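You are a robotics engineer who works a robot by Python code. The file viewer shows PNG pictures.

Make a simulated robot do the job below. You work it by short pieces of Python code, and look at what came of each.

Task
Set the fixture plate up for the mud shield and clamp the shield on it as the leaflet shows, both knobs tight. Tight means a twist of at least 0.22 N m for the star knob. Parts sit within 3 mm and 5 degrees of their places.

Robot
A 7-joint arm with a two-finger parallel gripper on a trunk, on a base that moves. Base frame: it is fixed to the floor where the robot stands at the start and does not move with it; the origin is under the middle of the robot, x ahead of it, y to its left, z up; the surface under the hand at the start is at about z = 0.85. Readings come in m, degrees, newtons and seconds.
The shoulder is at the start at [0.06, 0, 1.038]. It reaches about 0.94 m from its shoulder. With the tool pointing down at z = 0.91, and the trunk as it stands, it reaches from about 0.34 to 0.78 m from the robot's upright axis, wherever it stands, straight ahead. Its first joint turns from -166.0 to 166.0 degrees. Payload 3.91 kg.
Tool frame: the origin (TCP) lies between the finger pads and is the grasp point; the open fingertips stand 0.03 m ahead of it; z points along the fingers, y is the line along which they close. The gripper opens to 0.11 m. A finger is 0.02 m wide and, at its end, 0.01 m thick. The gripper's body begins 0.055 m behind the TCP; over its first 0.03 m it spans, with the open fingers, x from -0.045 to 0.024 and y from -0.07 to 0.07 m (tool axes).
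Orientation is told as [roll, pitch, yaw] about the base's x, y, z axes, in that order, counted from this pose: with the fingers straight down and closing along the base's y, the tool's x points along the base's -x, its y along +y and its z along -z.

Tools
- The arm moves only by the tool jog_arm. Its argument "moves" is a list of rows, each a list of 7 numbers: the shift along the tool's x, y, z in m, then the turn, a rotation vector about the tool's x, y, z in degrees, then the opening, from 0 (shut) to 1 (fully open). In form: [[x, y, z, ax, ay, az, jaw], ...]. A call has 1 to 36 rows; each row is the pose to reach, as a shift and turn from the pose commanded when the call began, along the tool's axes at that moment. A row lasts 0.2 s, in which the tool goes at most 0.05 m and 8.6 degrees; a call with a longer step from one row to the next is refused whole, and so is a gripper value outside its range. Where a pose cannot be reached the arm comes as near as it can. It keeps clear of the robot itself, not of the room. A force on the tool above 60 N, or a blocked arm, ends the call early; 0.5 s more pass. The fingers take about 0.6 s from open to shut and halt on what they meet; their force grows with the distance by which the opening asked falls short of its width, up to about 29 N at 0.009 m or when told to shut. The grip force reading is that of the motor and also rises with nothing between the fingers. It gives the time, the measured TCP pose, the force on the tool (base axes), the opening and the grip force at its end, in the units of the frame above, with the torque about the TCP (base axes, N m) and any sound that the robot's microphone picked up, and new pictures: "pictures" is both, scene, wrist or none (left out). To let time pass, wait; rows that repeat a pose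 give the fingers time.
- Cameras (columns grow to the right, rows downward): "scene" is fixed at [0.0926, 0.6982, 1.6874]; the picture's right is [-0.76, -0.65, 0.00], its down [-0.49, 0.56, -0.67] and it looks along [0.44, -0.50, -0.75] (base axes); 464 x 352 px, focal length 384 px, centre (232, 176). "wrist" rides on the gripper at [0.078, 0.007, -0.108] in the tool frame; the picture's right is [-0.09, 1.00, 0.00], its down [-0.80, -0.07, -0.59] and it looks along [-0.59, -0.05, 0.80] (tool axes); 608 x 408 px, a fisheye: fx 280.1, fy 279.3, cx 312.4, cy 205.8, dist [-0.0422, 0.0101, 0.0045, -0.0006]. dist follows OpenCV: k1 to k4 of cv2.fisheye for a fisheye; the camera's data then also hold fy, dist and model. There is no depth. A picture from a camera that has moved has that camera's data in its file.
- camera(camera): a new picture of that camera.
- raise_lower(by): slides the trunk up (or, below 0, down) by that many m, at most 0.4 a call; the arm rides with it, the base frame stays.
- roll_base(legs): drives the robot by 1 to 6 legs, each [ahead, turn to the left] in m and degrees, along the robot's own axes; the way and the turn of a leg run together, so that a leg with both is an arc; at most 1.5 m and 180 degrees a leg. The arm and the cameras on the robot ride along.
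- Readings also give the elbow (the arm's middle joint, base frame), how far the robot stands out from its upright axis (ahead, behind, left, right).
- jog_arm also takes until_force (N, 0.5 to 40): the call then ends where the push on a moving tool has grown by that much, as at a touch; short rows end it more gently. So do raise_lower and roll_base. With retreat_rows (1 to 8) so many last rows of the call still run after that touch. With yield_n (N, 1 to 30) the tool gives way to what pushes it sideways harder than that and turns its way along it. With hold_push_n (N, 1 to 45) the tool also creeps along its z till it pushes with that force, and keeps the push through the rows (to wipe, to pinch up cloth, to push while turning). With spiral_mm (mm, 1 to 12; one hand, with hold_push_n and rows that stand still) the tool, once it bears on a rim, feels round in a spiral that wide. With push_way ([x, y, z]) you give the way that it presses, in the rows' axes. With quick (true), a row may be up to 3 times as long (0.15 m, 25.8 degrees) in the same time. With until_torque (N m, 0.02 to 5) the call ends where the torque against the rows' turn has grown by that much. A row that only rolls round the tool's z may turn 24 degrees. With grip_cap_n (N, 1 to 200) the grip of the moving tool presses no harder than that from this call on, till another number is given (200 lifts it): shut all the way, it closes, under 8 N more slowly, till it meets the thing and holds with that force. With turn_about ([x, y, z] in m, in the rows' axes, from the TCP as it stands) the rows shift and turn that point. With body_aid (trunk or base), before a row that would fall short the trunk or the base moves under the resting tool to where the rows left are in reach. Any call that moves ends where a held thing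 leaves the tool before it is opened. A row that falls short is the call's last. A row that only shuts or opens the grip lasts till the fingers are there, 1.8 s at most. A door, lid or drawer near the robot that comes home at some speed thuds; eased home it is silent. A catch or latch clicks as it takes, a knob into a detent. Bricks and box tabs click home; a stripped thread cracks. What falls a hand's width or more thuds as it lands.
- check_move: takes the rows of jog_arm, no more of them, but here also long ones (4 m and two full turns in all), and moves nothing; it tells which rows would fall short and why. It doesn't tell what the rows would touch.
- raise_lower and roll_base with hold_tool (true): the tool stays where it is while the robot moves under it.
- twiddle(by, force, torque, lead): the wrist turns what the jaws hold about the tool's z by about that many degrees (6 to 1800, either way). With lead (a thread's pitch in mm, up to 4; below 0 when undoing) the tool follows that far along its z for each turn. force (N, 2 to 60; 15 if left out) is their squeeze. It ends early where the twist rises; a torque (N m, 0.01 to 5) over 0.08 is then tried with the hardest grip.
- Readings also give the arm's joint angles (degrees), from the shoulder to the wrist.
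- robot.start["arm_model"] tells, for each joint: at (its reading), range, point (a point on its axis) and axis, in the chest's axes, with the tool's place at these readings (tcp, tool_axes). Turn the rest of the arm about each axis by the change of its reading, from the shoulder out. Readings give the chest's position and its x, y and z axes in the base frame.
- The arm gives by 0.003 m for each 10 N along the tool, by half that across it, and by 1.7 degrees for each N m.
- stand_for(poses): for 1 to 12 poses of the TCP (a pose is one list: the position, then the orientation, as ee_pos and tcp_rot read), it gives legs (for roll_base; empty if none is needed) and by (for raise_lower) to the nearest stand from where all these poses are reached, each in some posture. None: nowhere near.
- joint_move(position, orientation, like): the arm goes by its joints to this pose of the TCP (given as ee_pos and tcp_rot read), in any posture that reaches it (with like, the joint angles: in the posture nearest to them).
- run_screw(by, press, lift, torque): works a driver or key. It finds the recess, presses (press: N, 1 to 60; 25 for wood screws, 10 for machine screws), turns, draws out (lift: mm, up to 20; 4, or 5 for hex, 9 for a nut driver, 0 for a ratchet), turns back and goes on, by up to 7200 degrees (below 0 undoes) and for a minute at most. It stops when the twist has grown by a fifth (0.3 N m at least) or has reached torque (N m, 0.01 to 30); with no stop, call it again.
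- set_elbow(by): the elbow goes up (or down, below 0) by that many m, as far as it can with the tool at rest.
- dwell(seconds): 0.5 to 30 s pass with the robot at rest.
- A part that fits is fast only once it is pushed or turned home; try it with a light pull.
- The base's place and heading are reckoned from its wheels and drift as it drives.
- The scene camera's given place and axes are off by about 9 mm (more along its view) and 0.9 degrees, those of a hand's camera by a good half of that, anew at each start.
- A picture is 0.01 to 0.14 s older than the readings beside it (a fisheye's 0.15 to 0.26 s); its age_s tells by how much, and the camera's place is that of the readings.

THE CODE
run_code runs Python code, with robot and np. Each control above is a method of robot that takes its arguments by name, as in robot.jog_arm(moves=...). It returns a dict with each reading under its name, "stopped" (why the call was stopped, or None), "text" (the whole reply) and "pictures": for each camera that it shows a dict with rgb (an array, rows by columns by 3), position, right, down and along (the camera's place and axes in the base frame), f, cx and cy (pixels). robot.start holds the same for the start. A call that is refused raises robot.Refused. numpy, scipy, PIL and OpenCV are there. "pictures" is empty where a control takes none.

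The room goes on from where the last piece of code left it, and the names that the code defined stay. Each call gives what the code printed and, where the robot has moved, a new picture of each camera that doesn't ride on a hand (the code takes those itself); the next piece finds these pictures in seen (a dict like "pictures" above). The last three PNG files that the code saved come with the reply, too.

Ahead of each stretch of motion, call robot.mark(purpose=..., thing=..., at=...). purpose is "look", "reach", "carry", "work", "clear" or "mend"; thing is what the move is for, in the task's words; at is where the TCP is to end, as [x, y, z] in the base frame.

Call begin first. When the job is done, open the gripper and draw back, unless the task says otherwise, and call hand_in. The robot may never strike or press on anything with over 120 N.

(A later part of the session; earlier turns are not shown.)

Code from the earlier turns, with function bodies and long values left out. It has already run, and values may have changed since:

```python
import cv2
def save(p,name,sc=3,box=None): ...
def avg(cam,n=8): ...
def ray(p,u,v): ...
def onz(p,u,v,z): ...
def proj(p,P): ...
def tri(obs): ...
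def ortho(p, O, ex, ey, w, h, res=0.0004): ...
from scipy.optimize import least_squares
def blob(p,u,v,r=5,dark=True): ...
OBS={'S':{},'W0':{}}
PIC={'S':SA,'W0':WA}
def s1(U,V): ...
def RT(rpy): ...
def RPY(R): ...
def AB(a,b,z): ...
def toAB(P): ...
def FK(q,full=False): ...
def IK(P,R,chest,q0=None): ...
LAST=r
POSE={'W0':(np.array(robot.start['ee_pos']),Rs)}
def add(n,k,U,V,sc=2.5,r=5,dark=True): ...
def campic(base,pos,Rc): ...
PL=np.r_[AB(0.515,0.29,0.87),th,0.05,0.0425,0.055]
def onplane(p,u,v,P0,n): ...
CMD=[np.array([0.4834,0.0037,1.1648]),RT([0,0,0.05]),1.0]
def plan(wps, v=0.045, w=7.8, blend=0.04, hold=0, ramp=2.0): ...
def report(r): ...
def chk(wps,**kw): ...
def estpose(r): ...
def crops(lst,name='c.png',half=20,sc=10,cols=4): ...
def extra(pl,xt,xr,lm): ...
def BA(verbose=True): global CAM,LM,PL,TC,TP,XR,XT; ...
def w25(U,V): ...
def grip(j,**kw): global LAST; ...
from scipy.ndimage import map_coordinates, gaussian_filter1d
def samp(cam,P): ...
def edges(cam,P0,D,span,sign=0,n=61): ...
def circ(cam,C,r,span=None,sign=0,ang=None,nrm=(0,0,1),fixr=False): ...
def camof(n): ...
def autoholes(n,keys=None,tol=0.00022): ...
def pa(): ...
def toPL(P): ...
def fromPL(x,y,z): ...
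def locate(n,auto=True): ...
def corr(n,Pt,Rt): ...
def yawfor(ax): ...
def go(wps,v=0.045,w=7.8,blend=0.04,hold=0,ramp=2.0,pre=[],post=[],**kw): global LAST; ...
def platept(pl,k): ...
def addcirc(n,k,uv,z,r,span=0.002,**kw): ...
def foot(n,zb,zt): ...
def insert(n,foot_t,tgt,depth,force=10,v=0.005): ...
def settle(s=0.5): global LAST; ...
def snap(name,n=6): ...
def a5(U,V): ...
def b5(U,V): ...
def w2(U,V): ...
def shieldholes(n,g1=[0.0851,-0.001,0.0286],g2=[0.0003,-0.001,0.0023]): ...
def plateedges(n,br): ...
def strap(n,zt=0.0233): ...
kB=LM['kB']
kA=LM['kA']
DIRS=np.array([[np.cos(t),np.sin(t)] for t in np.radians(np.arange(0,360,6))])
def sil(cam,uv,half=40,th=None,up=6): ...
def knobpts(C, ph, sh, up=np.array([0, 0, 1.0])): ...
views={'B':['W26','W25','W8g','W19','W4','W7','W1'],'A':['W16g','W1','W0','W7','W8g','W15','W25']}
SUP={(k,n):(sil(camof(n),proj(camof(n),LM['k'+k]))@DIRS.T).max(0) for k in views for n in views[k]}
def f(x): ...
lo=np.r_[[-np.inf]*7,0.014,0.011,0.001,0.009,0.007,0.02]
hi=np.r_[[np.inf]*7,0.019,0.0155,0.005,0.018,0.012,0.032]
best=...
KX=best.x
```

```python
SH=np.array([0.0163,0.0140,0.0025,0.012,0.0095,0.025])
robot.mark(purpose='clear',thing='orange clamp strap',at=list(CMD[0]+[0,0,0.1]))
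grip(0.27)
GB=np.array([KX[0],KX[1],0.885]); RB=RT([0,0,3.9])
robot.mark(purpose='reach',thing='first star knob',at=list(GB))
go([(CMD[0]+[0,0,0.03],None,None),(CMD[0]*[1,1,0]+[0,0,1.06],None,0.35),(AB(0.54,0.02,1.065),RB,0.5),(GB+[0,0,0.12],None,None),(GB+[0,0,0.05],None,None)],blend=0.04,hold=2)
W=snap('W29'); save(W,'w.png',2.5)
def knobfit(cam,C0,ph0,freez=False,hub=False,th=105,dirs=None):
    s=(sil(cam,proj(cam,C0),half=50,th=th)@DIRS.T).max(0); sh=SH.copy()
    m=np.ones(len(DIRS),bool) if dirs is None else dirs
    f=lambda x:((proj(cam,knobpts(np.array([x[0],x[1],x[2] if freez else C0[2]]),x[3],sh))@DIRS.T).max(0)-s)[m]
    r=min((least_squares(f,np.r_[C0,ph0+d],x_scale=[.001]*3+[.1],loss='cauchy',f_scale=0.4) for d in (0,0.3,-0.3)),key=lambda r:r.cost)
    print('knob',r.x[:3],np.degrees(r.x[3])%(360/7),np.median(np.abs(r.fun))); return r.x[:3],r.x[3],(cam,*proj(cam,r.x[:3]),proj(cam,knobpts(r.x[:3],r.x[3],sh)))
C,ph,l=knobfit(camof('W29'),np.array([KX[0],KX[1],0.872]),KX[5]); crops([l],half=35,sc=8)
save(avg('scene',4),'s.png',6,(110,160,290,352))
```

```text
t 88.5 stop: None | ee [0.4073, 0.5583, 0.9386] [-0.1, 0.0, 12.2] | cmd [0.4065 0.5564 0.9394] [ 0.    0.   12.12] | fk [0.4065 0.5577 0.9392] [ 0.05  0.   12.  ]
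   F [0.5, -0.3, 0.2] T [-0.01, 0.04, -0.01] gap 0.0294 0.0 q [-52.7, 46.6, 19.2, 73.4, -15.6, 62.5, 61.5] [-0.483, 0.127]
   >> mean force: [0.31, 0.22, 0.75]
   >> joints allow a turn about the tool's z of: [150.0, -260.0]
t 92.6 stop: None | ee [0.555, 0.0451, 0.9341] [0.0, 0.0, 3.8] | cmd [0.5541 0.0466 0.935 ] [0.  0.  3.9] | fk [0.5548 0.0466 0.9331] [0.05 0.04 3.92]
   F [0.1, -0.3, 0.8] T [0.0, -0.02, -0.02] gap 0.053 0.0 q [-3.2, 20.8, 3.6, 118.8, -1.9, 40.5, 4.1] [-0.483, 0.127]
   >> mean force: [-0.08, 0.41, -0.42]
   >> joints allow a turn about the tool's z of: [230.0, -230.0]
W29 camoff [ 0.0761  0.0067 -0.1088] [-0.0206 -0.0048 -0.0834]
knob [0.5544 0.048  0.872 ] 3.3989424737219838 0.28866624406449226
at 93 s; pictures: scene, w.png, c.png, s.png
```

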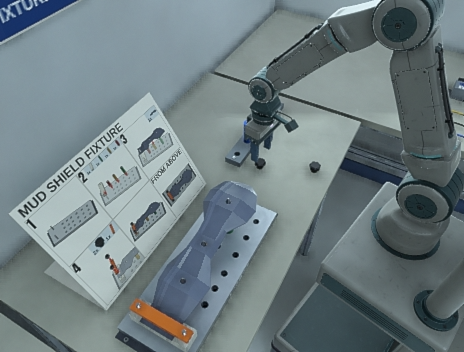

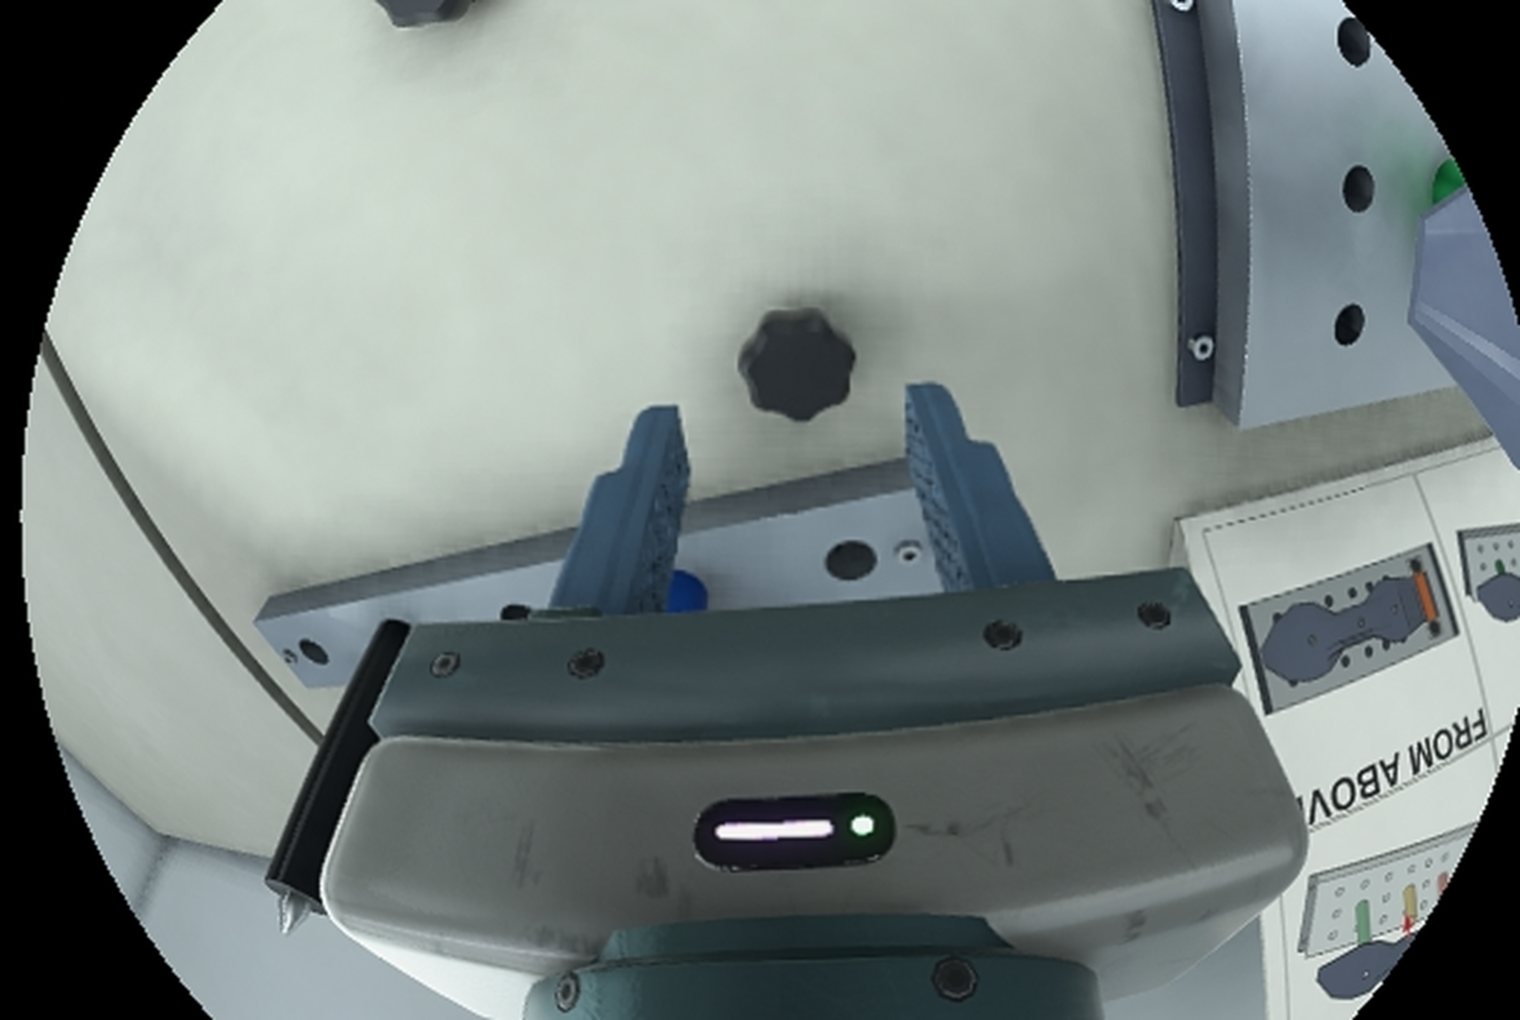

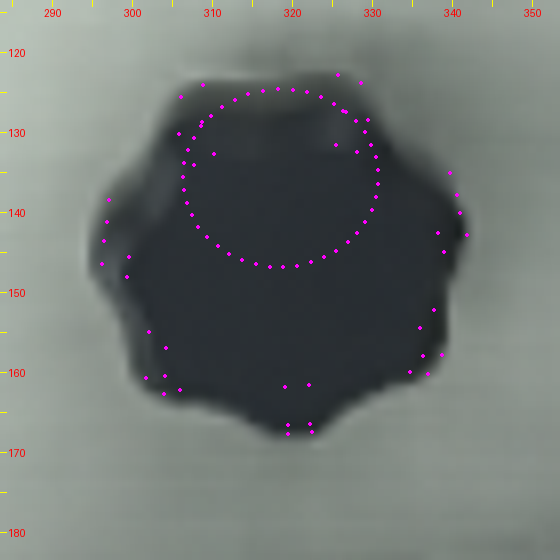

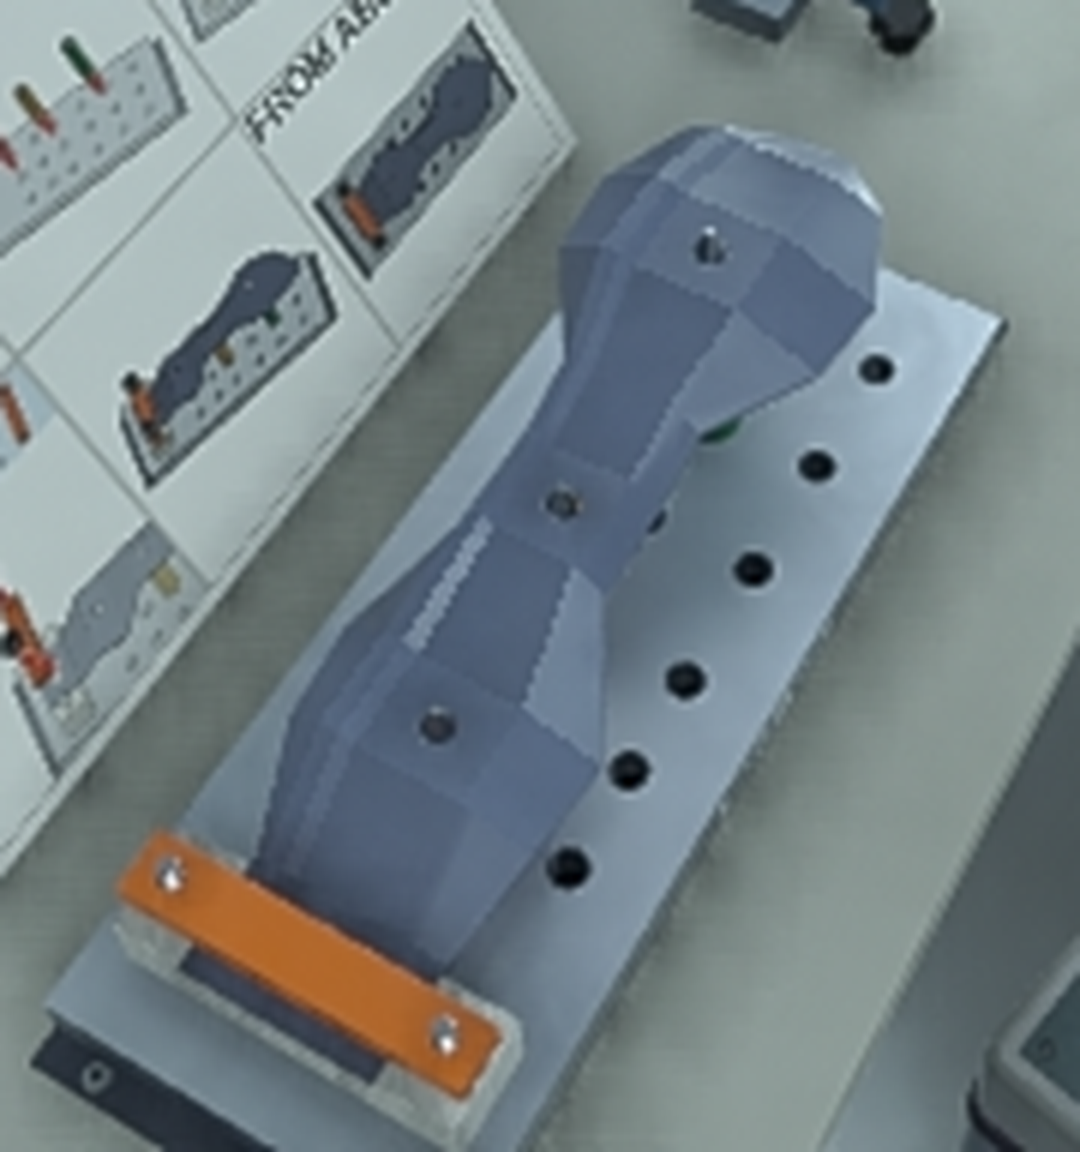

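```python
TP['W29']=POSE['W29']
P,R=corr('W29',np.array([0.5544,0.0475,0.885]),RT([0,0,3.7]))
go([(P,R,0.43)],v=0.02,hold=2)
W=snap('W30'); save(W,'w.png',2)
def knobedge(cam,C0,ph0,up=np.array([0,0,1.]),freez=False,use=None,iters=3):
    # fit by gradient edges along the outline of a lobed prism
    x=np.r_[C0,ph0]
    def model(x):
        t=np.radians(np.arange(0,360,3.)); D=np.c_[np.cos(t),np.sin(t),0*t]; k=(1-0.055+0.055*np.cos(7*(t-x[3])))[:,None]; C=np.array([x[0],x[1],x[2] if freez else C0[2]])
        return [proj(cam,C+D*k*r-up*z) for r,z in [(SH[1],0),(SH[0],SH[2]),(SH[0],(SH[2]+SH[3])/2),(SH[0],SH[3])]]+[proj(cam,C+D*SH[4]-up*SH[5])]
    ang=np.radians(np.arange(0,360,4.)) if use is None else np.radians(use)
    def rad(x,o):
        rr=[]
        for Q in model(x):
            d=Q-o; a=np.arctan2(d[:,1],d[:,0]); rr.append(np.interp(ang,a,np.hypot(*d.T),period=2*np.pi))
        return np.max(rr[:4],0),np.array(rr)
    g=np.asarray(cam['rgb'],float).mean(2)
    for it in range(iters):
        o=proj(cam,x[:3]-up*0.006); r0=rad(x,o)[0]; t=np.linspace(-3.5,3.5,57); Rr=r0[:,None]+t
        I=map_coordinates(g,[o[1]+Rr*np.sin(ang)[:,None],o[0]+Rr*np.cos(ang)[:,None]],order=1); G=gaussian_filter1d(I,4,axis=1,order=1); re=r0+t[G.argmax(1)]
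        s=least_squares(lambda x:rad(x,o)[0]-re,x,x_scale=[.001]*3+[.1],loss='cauchy',f_scale=0.3); x=s.x
    E=o+re[:,None]*np.c_[np.cos(ang),np.sin(ang)]
    print('knob',x[:3],round(np.degrees(x[3])%(360/7),1),round(np.median(np.abs(s.fun)),2)); return x[:3],x[3],(cam,*o,o+rad(x,o)[0][:,None]*np.c_[np.cos(ang),np.sin(ang)])
tc=campic(W,XT,XR); UPT=np.array([0,0,-1.])
C,ph,l=knobedge(tc,np.array([0,0,0.013]),np.pi,UPT); C2,ph2,l2=knobedge(tc,C,ph,UPT,freez=True); crops([l,l2],half=40,sc=7)
```

```text
t 94.1 stop: None | ee [0.5538, 0.0493, 0.8856] [0.0, 0.1, 3.8] | cmd [0.5536 0.0481 0.8865] [-0.02 -0.02  3.74] | fk [0.5532 0.0481 0.8862] [0.03 0.13 3.77]
   F [0.2, 0.6, -1.0] T [0.01, -0.03, 0.01] gap 0.0474 0.0 q [-3.8, 26.1, 3.2, 120.6, -2.5, 33.5, 5.0] [-0.483, 0.127]
   >> mean force: [-0.16, -0.19, -0.01]
   >> joints allow a turn about the tool's z of: [230.0, -230.0]
W30 camoff [ 0.0765  0.0074 -0.1082] [-0.0282  0.0081  0.0011]
knob [-0.0011 -0.0012  0.0445] 24.4 1.0
knob [-0.0068 -0.0025  0.0516] 29.0 1.02
at 94 s; pictures: scene, w.png, c.png
```

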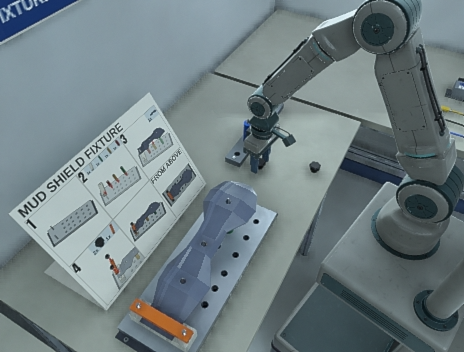

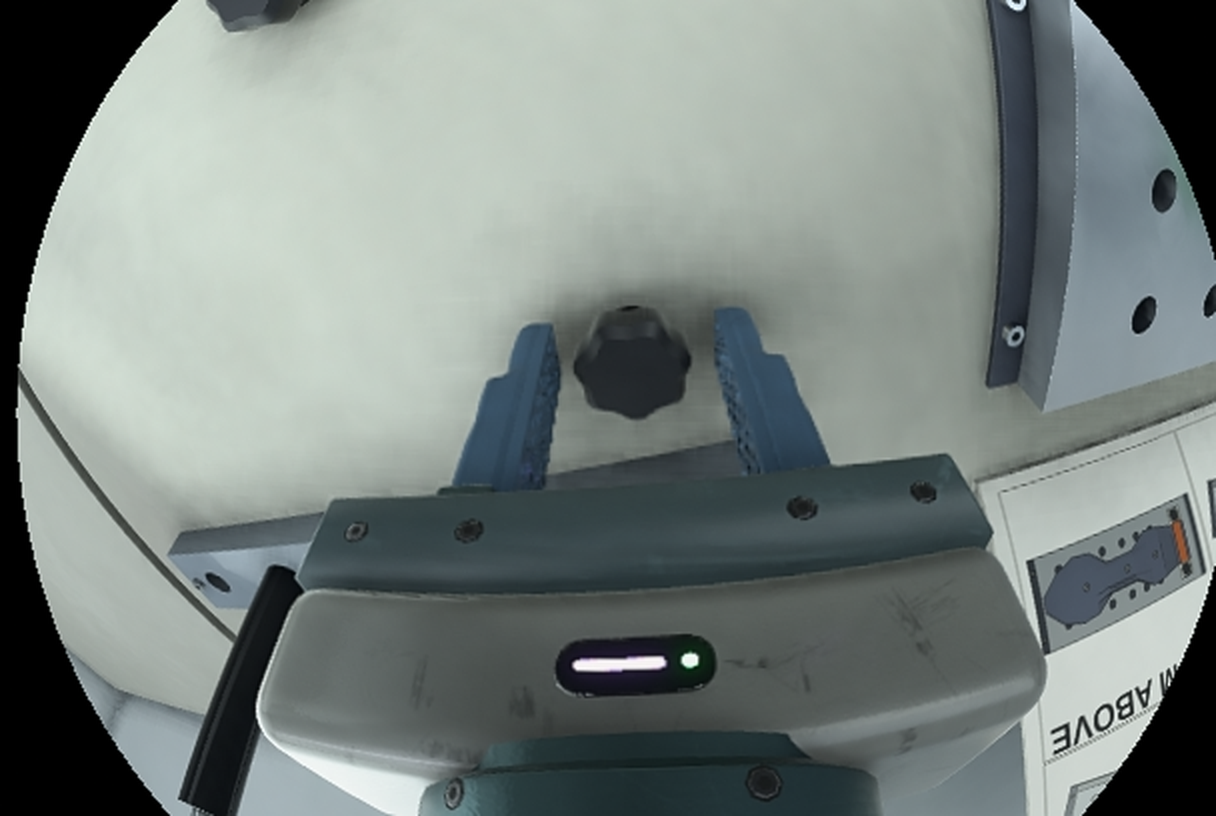

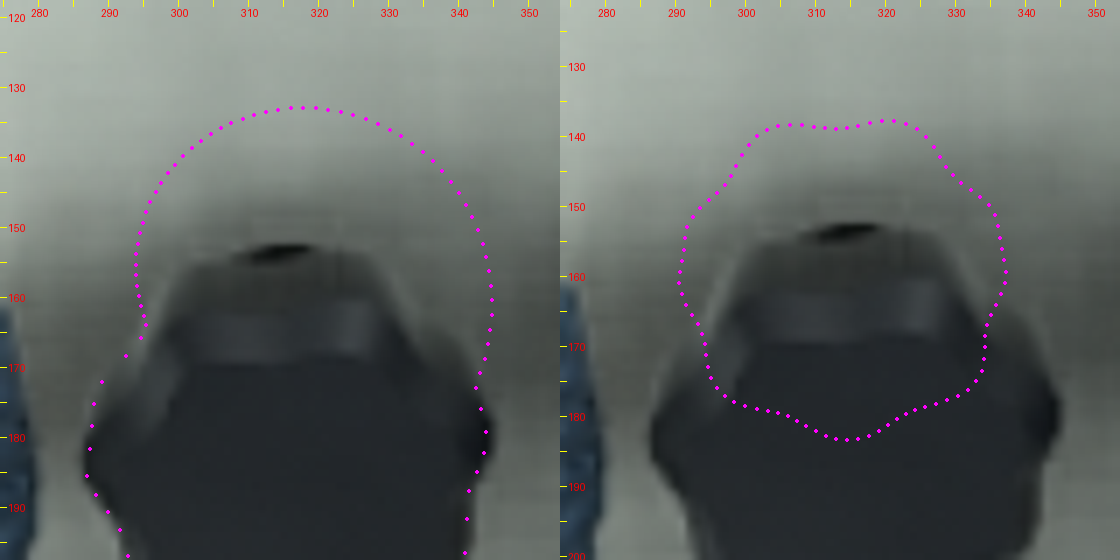

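```python
def knobedge(cam,C0,ph0,up=np.array([0,0,1.]),freez=False,use=None,iters=3):
    x=np.r_[C0,ph0]
    def model(x):
        t=np.radians(np.arange(0,360,3.)); D=np.c_[np.cos(t),np.sin(t),0*t]; k=(1-0.055+0.055*np.cos(7*(t-x[3])))[:,None]; C=np.array([x[0],x[1],x[2] if freez else C0[2]])
        return [proj(cam,C+D*k*r-up*z) for r,z in [(SH[1],0),(SH[0],SH[2]),(SH[0],(SH[2]+SH[3])/2),(SH[0],SH[3])]]
    ang=np.radians(np.arange(0,360,4.)) if use is None else np.radians(use)
    def rad(x,o):
        rr=[]
        for Q in model(x):
            d=Q-o; a=np.arctan2(d[:,1],d[:,0]); rr.append(np.interp(ang,a,np.hypot(*d.T),period=2*np.pi))
        return np.max(rr,0)
    g=np.log(np.asarray(cam['rgb'],float).mean(2)+10)
    for it in range(iters):
        o=proj(cam,x[:3]-up*0.006); r0=rad(x,o); t=np.linspace(-3.5,3.5,57); Rr=r0[:,None]+t
        I=map_coordinates(g,[o[1]+Rr*np.sin(ang)[:,None],o[0]+Rr*np.cos(ang)[:,None]],order=1); G=gaussian_filter1d(I,4,axis=1,order=1); re=r0+t[G.argmax(1)]
        s=least_squares(lambda x:np.r_[rad(x,o)-re,0 if freez else (x[2]-C0[2])*1e3],x,x_scale=[.001]*3+[.1],loss='cauchy',f_scale=0.3); x=s.x
    print('knob',x[:3],round(np.degrees(x[3])%(360/7),1),round(np.median(np.abs(s.fun)),2)); return x[:3],x[3],(cam,*o,o+rad(x,o)[:,None]*np.c_[np.cos(ang),np.sin(ang)])
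C,ph,l=knobedge(tc,np.array([-0.001,-0.001,0.014]),np.pi,UPT); C2,ph2,l2=knobedge(tc,C,ph,UPT,freez=True)
go([(CMD[0]+CMD[1]@(C*[0.8,0.8,0]),None,None)],ramp=0,hold=1,post=[0.0])
W=snap('W30g'); tc=campic(W,XT,XR); use=np.r_[np.arange(30,150,3),np.arange(215,325,3)]
C,ph,l3=knobedge(tc,np.array([0,0,0.014]),np.pi,UPT,use=use)
if 0.028<LAST['finger_gap']<0.035:
    RK=RT([0,0,12.3]); T1=fromPL(0.056,0.1682,0.054); Pt=T1+[0,0,0.008]-RK@(C+[0,0,0.025])
    robot.mark(purpose='carry',thing='first star knob',at=[Pt[0],Pt[1],0.962])
    go([(CMD[0]*[1,1,0]+[0,0,1.075],None,None),(Pt*[1,1,0]+[0,0,1.07],RK,None),(Pt,None,None)],blend=0.04,ramp=3,hold=2)
    W=snap('W31'); save(W,'w.png',2.5); tc=campic(W,XT,XR); C,ph,l4=knobedge(tc,C,ph,UPT,use=use); crops([l,l2,l3,l4],half=40,sc=5)
```

```text
knob [-0.0016 -0.001   0.014 ] 26.0 0.48
knob [-0.0003 -0.0012  0.0122] 25.2 0.44
t 95.1 stop: None | ee [0.5542, 0.049, 0.8856] [0.0, 0.0, 3.9] | cmd [0.555  0.0474 0.8865] [-0.02 -0.02  3.74] | fk [0.5552 0.0483 0.8859] [0.04 0.03 3.86]
   F [-0.2, 0.2, 0.5] T [-0.02, 0.01, -0.02] gap 0.0326 29.5 q [-3.8, 26.3, 3.2, 120.3, -2.5, 33.5, 4.9] [-0.483, 0.127]
   >> mean force: [0.2, 0.44, -0.32]
   >> joints allow a turn about the tool's z of: [230.0, -230.0]
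W30g camoff [ 0.0758  0.0069 -0.1071] [-0.0156  0.1881  0.0602]
knob [-0.0013 -0.0004  0.014 ] 25.2 0.47
t 99.6 stop: None | ee [0.4597, 0.5694, 0.9721] [0.4, 0.0, 12.0] | cmd [0.4612 0.5688 0.9722] [ 0.   0.  12.3] | fk [0.4607 0.5689 0.9715] [ 0.29  0.01 12.05]
   F [0.2, 0.8, -0.4] T [0.01, 0.0, 0.0] gap 0.0326 29.1 q [-52.0, 50.4, 16.3, 59.7, -13.0, 71.3, 54.7] [-0.483, 0.127]
   >> mean force: [0.24, 0.13, -0.29]
   >> joints allow a turn about the tool's z of: [130.0, -250.0]
W31 camoff [ 0.0754  0.0076 -0.1075] [0.0868 0.0005 0.0658]
knob [-0.0009 -0.0002  0.014 ] 25.4 0.37
at 100 s; pictures: scene, w.png, c.png
```

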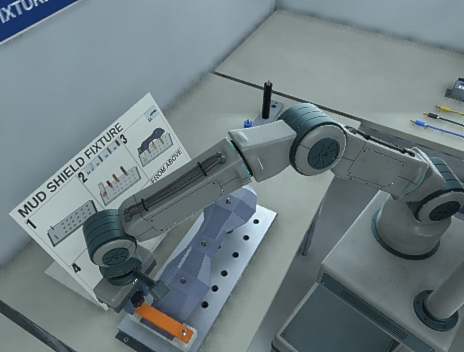

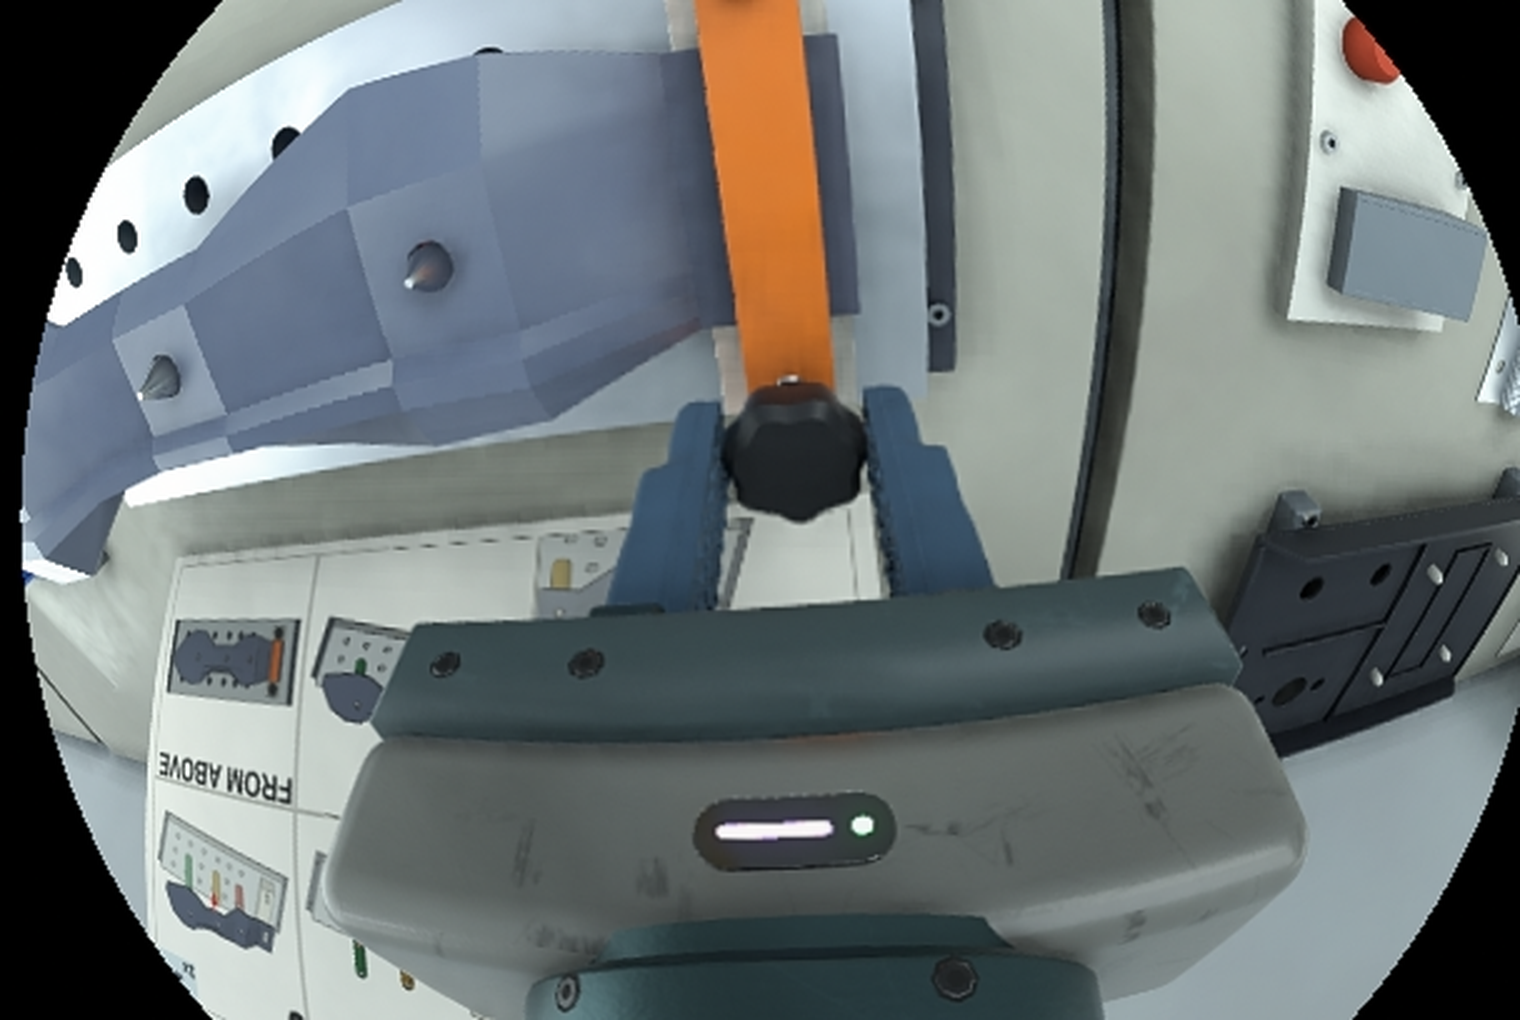

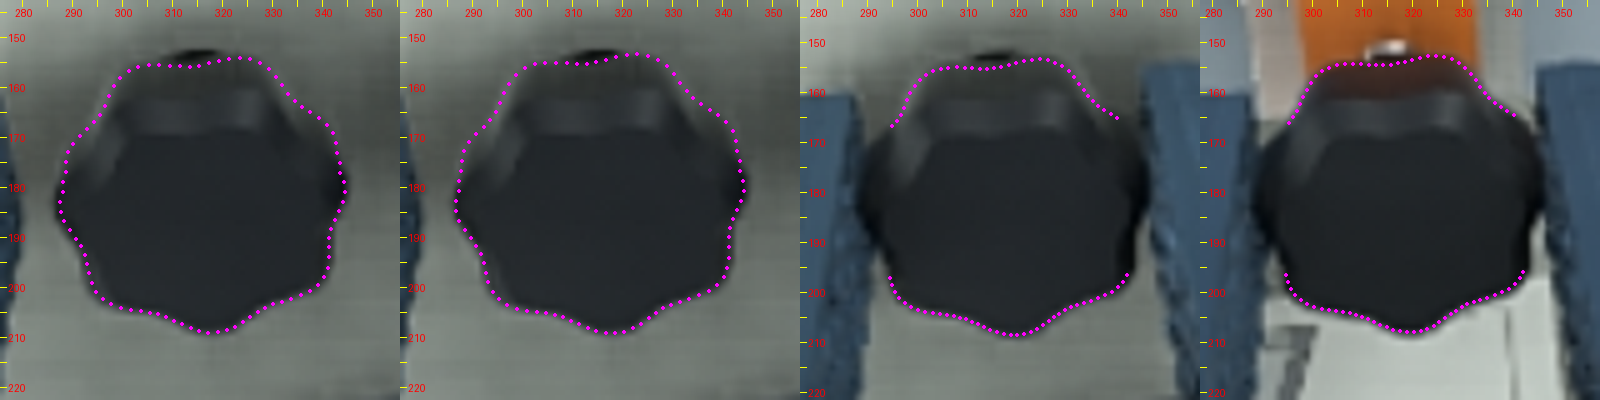

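```python
for n,k,U,V in [('W4','sc1',1054,411),('W27','sc1',944,448),('W28','sc1',959,491),('W31','sc1',938,314),('W27','sc0',941,136),('W28','sc0',962,149),('W5','sc0',937,132),('W6','sc0',993,155)]: add(n,k,U,V,r=2.4)
OBS['W4'].pop('sc1'); OBS['S']['sc1']=np.array([110+16.1-.5,270+69.4-.5])
autoholes('W31',['h03','h04']); BA(False); print({k:toPL(LM[k]) for k in ['sc0','sc1','t0','t1']},XT,PL)
p,R=TP['W31']; print(p,RPY(R),p-POSE['W31'][0])
c=CAM['W31']; a,b=pa()
def strapedges(n,xs=(-0.04,0.035),z=0.045):
    c=camof(n); o=[]
    for s in(-1,1):
        E,g=edges(c,np.array([fromPL(x,0.1682+s*0.012,z) for x in np.linspace(*xs,25)]),np.tile(b,(25,1)),0.003); Q=np.array([toPL(e) for e in E]); o.append(np.polyfit(Q[:,0],Q[:,1],1))
    print('strap',n,'centre',np.mean(o,0),'width',o[1]-o[0])
strapedges('W31'); strapedges('W28',(-0.06,-0.015))
E,g=edges(c,np.array([fromPL(0.085,y,0) for y in np.linspace(0.09,0.125,15)]),np.tile(a,(15,1)),0.003); print('far edge',np.median([toPL(e)[0] for e in E]))
print('hub front',onz(tc,314,152.4,0.0388),'stud hole front',toPL(onz(c,315,149.7,PL[2]+0.045)))
print('knob bottom',toPL(p+R@np.array([-0.0006,-0.0002,0.0388])))
```

```text
[('h03', np.float64(7.98), [0.4, 1.6]), ('h04', np.float64(7.87), [0.4, 2.3])]
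{'sc0': array([-0.0603,  0.2222, -0.0143]), 'sc1': array([ 0.0597,  0.2225, -0.0168]), 't0': array([-0.0562,  0.1682,  0.0542]), 't1': array([0.0561, 0.168 , 0.053 ])} [ 0.083   0.0049 -0.1168] [0.4437 0.3926 0.8712 0.2141 0.05   0.0425 0.055 ]
[0.4601 0.569  0.9724] [ 0.2702  0.043  12.0206] [-0.0002 -0.      0.0007]
strap W31 centre [0.0023 0.1685] width [0.0003 0.024 ]
strap W28 centre [-0.0042  0.1683] width [0.0061 0.0242]
far edge 0.08475733439576506
hub front [ 0.0089 -0.0011  0.0388] stud hole front [0.0508 0.1683 0.045 ]
knob bottom [0.0541 0.1689 0.0624]
at 100 s; pictures: none, as the robot has not moved
```

```python
e=a*0.0016-b*0.0007
r=go([(CMD[0]+e+[0,0,-0.003],None,None),(CMD[0]+e+[0,0,-0.018],None,None)],v=0.0025,ramp=0,blend=0.001,until_force=5)
W=snap('W32'); save(W,'w.png',2.5)
def loc2(n,hk=['h03','h04'],sk=['sc1']):
    autoholes(n,hk)
    for k in sk: OBS[n][k]=blob(PIC[n],*proj(camof(n),LM[k]),2.4)
    return locate(n,False)
p,R=loc2('W32'); kb=np.array([-0.0006,-0.0002,0.0388]); print('knob bottom',toPL(p+R@kb)); strapedges('W32')
C,ph,l4=knobedge(campic(W,XT,XR),C,ph,UPT,use=use)
```

```text
t 101.7 stop: stopped in row 8: the force on the tool changed by as much as was asked; the commanded pose now lies on the row's line, as far along as the tool got | ee [0.4628, 0.5682, 0.9592] [0.3, 0.1, 12.0] | cmd [0.4629 0.5685 0.9599] [ 0.   0.  12.3] | fk [0.4622 0.5695 0.9603] [ 0.25  0.03 12.15]
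   F [-0.8, -0.5, 0.5] T [-0.07, -0.03, -0.02] gap 0.0326 29.0 q [-51.2, 51.4, 17.8, 60.0, -14.5, 70.4, 55.3] [-0.483, 0.127]
   >> joints allow a turn about the tool's z of: [130.0, -250.0]
   >> stopped in row 8: the force on the tool changed by as much as was asked; the commanded pose now lies on the row's line, as far along as the tool got
W32 camoff [ 0.0751  0.0068 -0.1088] [ 0.0482 -0.1035  0.1085]
[('h03', np.float64(7.95), [0.5, 0.7]), ('h04', np.float64(7.81), [0.5, 0.8])]
W32 located [0.4622 0.5683 0.9599] [ 0.26  0.07 12.02] d [-0.2 -0.7 -0. ] [-0.01  0.   -0.05] rms 0.01521240918825444 3
knob bottom [0.056  0.1678 0.0499]
strap W32 centre [-0.0002  0.1685] width [0.0006 0.024 ]
knob [-0.0009 -0.0002  0.014 ] 25.3 0.33
at 102 s; pictures: scene, w.png
```

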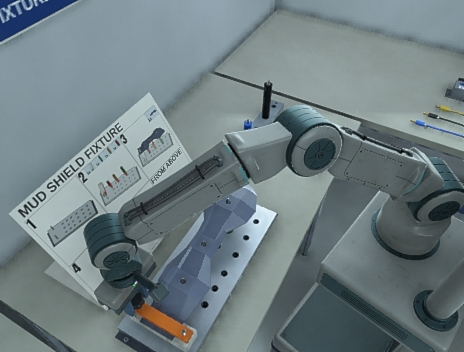

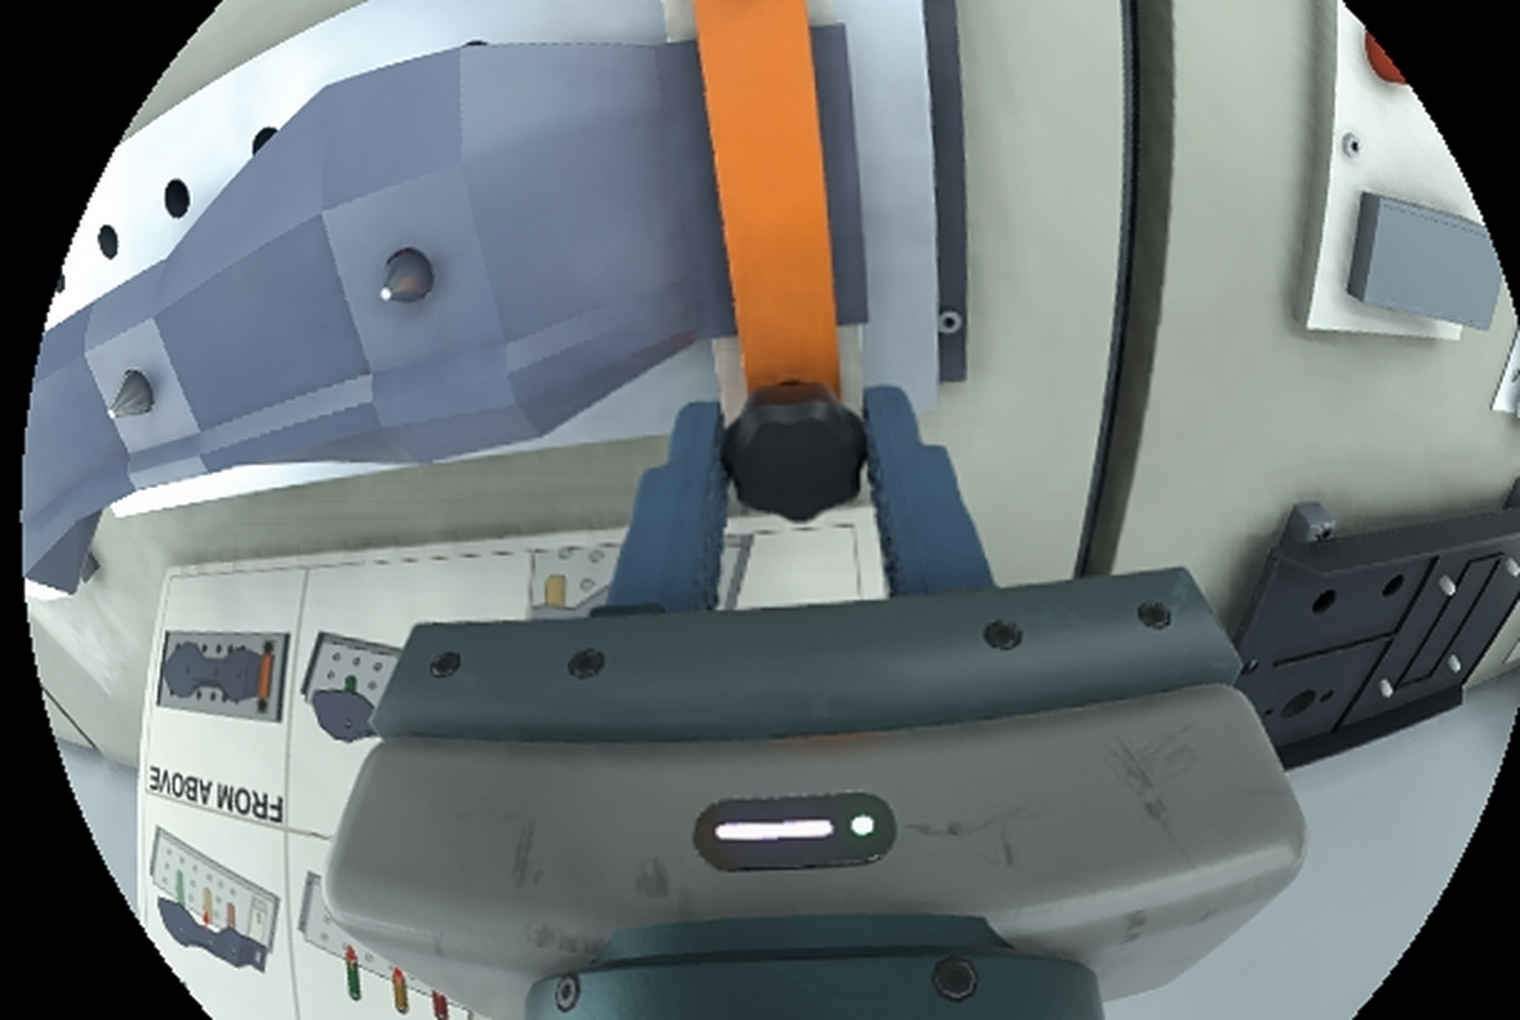

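```python
cs=CAM['S']; bl=onz(cs,319/3-.33,930/3-.33,0.848); br=onz(cs,619/3-.33,550/3-.33,0.848)
tl=onplane(cs,27/3-.33,640/3-.33,bl,br-bl); tr=onplane(cs,446/3-.33,278/3-.33,br,br-bl)
print([toAB(x) for x in (bl,br,tl,tr)], toAB(CMD[0]))
Aat=lambda z: toAB(bl)[0]+(toAB(tr)[0]-toAB(bl)[0])*(z-0.848)/(tr[2]-0.848)
print('clear at body',Aat(1.005)-0.574,'at camera',Aat(1.05)-0.574)
if Aat(1.05)-0.574>0.14:
    robot.mark(purpose='work',thing='first star knob',at=list(CMD[0]-[0,0,0.005]))
    LAST=robot.twiddle(by=540,lead=1.25,force=15); print(LAST['text'])
    W=snap('W33'); save(W,'w.png',2.5)
```

```text
[array([0.6576, 0.4819, 0.848 ]), array([0.6557, 0.0597, 0.848 ]), array([0.8058, 0.4813, 1.1112]), array([0.8092, 0.059 , 1.1061])] [0.5734 0.4568 0.9599]
clear at body 0.175835253106574 at camera 0.20227393403006177
time: 125.3
ee_pos: [0.4625, 0.5678, 0.958]
tcp_rot: [0.1, 0.5, 11.8]
force: [-0.2, 0.3, -0.5]
mean force: [-0.15, -0.13, 0.0]
wrist_torque: [-0.01, -0.02, 0.0]
finger_gap: 0.051
finger_force: 0.1
joint angles: [-55.2, 50.8, 9.2, 60.0, -7.2, 70.0, 51.8]
elbow: [0.3053, 0.2628, 1.249]
trunk travel left (down, up): [-0.483, 0.127]
robot x, y, heading: [0.0725, -0.0001, 0.1]
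stands out: [0.445, 0.25, 0.628, 0.258]
chest position: [0.0713, 0.0006, 1.0375]
chest axes: [[1.0, 0.0, -0.0001], [0.0, 1.0, -0.0003], [0.0001, 0.0003, 1.0]]
fingers rolled: 540.0
strokes: 5
W33 camoff [ 0.0762  0.0067 -0.1085] [-0.1276  0.0619  0.078 ]
at 125 s; pictures: scene, w.png
```

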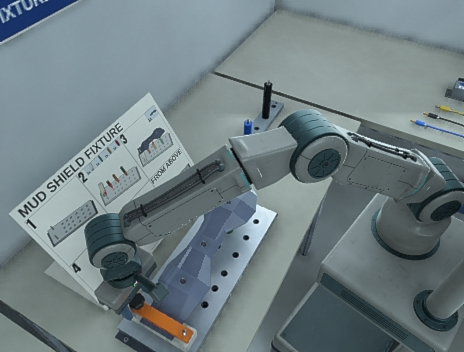

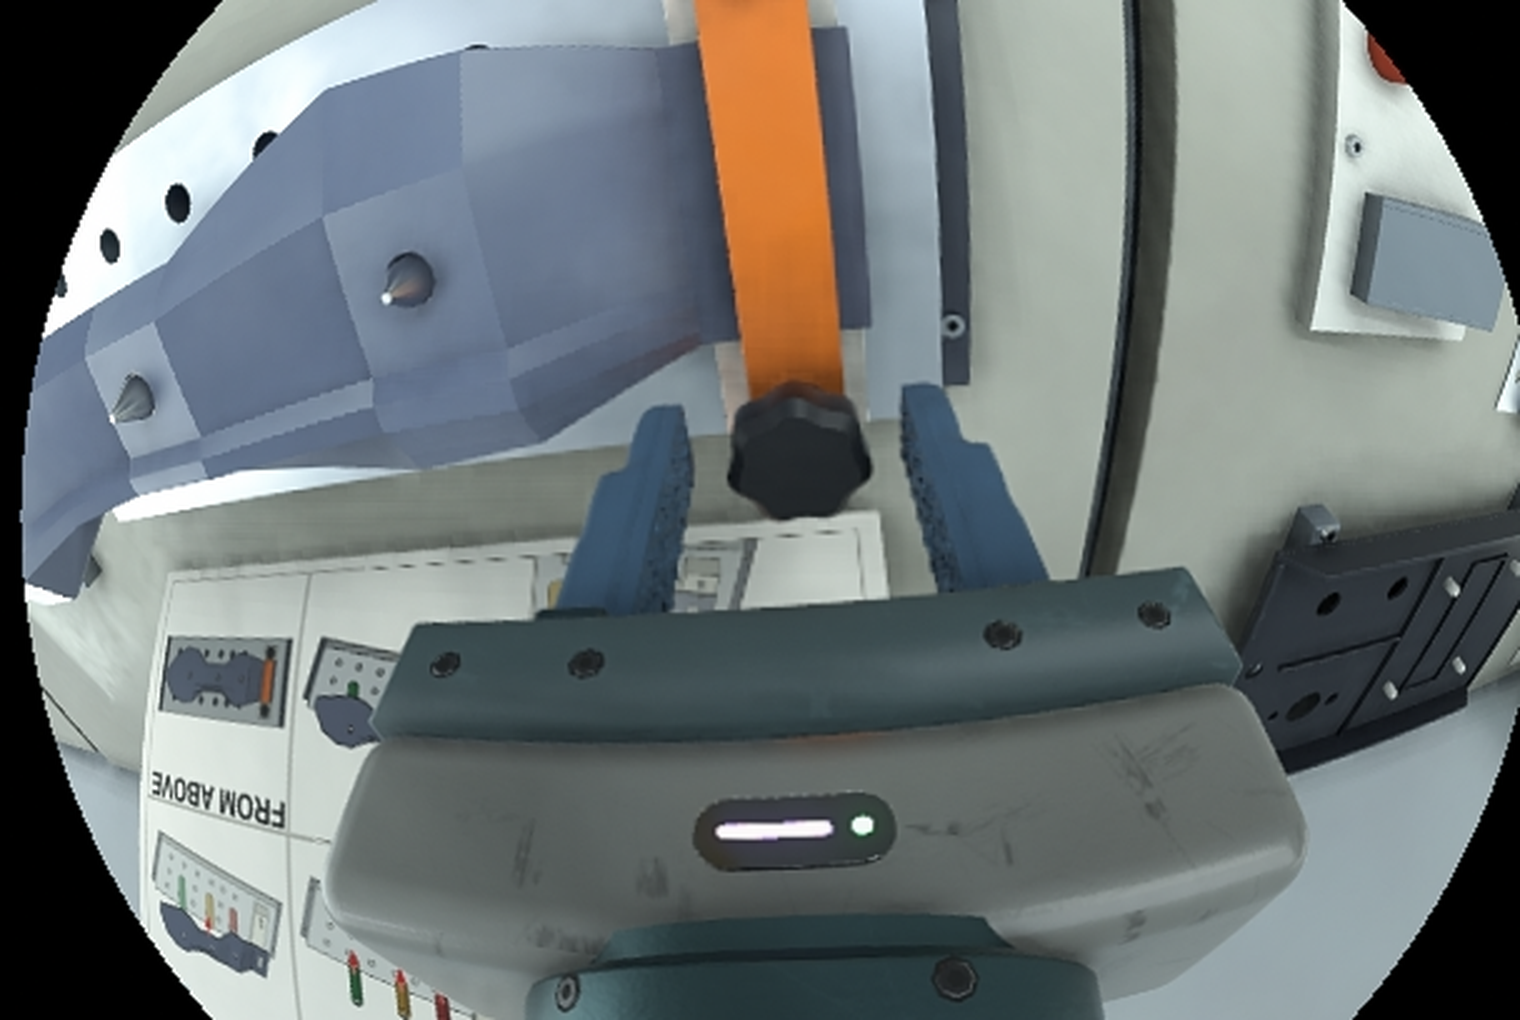

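```python
def knobheight(n,sa,ph0=None,use=None):
    tc=campic(PIC[n],XT,XR); p,R=TP[n]
    import io,contextlib
    best=None
    for ph in ([ph0] if ph0 is not None else np.radians(np.arange(0,51,10))):
        f=io.StringIO()
        with contextlib.redirect_stdout(f): C,ph_,l=knobedge(tc,np.array([-0.001,0,0.014]),ph,UPT,use=use)
        e=float(f.getvalue().split()[-1])
        if best is None or e<best[0]: best=(e,C,ph_,l)
    e,C,ph_,l=best; X=onplane(CAM[n],*proj(tc,C),fromPL(sa,0,0),pa()[0]); print(n,'knob in tool',C,'phase',round(np.degrees(ph_)%(360/7),1),'fit',e,'top',toPL(X)); return l
loc2('W33'); l0=knobheight('W32',0.056,np.pi,use); l1=knobheight('W33',0.056,None,use); crops([l0,l1],half=40,sc=7); strapedges('W33')
```

```text
[('h03', np.float64(7.98), [0.6, -0.1]), ('h04', np.float64(8.01), [0.7, -0.2])]
W33 located [0.462  0.5679 0.9582] [ 0.07  0.48 11.72] d [-0.3 -0.1 -0.1] [ 0.01  0.   -0.06] rms 0.011594966407995908 3
W32 knob in tool [-0.0009 -0.0002  0.014 ] phase 25.1 fit 0.29 top [0.056  0.1677 0.0751]
W33 knob in tool [-0.0013  0.0006  0.014 ] phase 0.8 fit 0.37 top [0.056  0.168  0.0736]
strap W33 centre [0.     0.1686] width [0.0024 0.024 ]
at 125 s; pictures: c.png
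```

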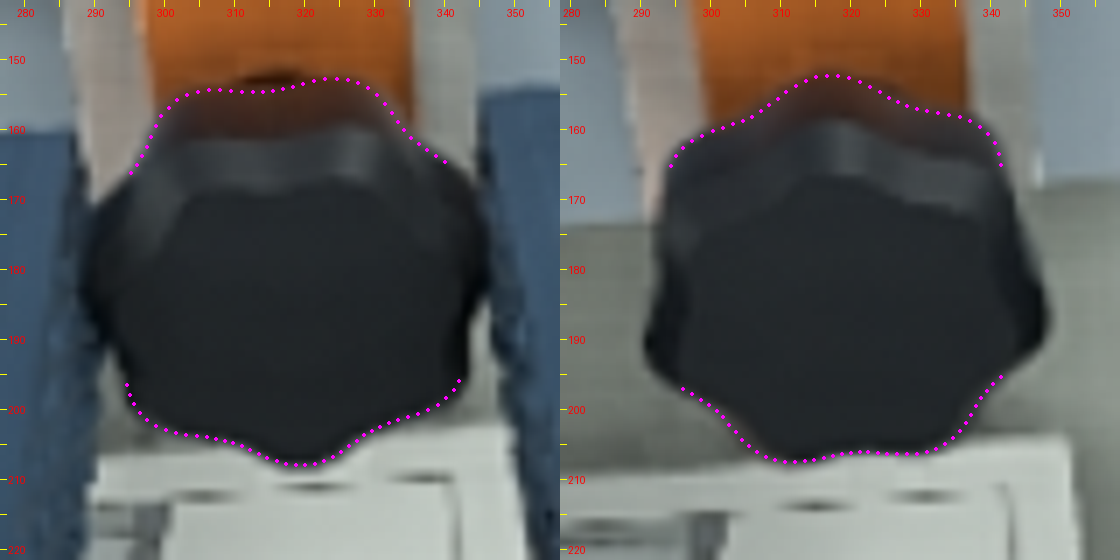

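```python
LAST=robot.twiddle(by=960,lead=1.25,force=15,torque=0.06); report(LAST)
W=snap('W34'); save(W,'w.png',2.5); loc2('W34'); l1=knobheight('W34',0.056,None,use); strapedges('W34')
save(avg('scene',4),'s.png',10,(110,270,220,352))
```

```text
t 171.0 stop: None | ee [0.4607, 0.5704, 0.9534] [0.4, 0.8, -48.4] | cmd [0.4629 0.5685 0.9599] [ 0.   0.  12.3] | fk [0.4618 0.5698 0.9551] [  0.4    0.86 -48.37]
   F [-0.2, 0.7, 0.5] T [-0.01, -0.02, 0.02] gap 0.051 0.1 q [-63.6, 50.5, -7.9, 61.0, 7.3, 68.3, 104.3] [-0.483, 0.127]
   >> mean force: [-0.03, -0.15, 0.26]
   >> fingers rolled: 960.0
   >> strokes: 8
W34 camoff [ 0.0759  0.0082 -0.1069] [0.0182 0.0827 0.055 ]
[]
W34 located [0.4617 0.5695 0.9546] [  0.4    0.82 -48.39] d [ 0.3 -0.5  0.1] [-0.01 -0.01 -0.  ] rms 0.009040142481950397 1
W34 knob in tool [-0.0022 -0.0005  0.014 ] phase 25.1 fit 0.35 top [0.056  0.1668 0.0689]
strap W34 centre [0.0168 0.168 ] width [-0.0644  0.0247]
at 171 s; pictures: scene, w.png, s.png
```

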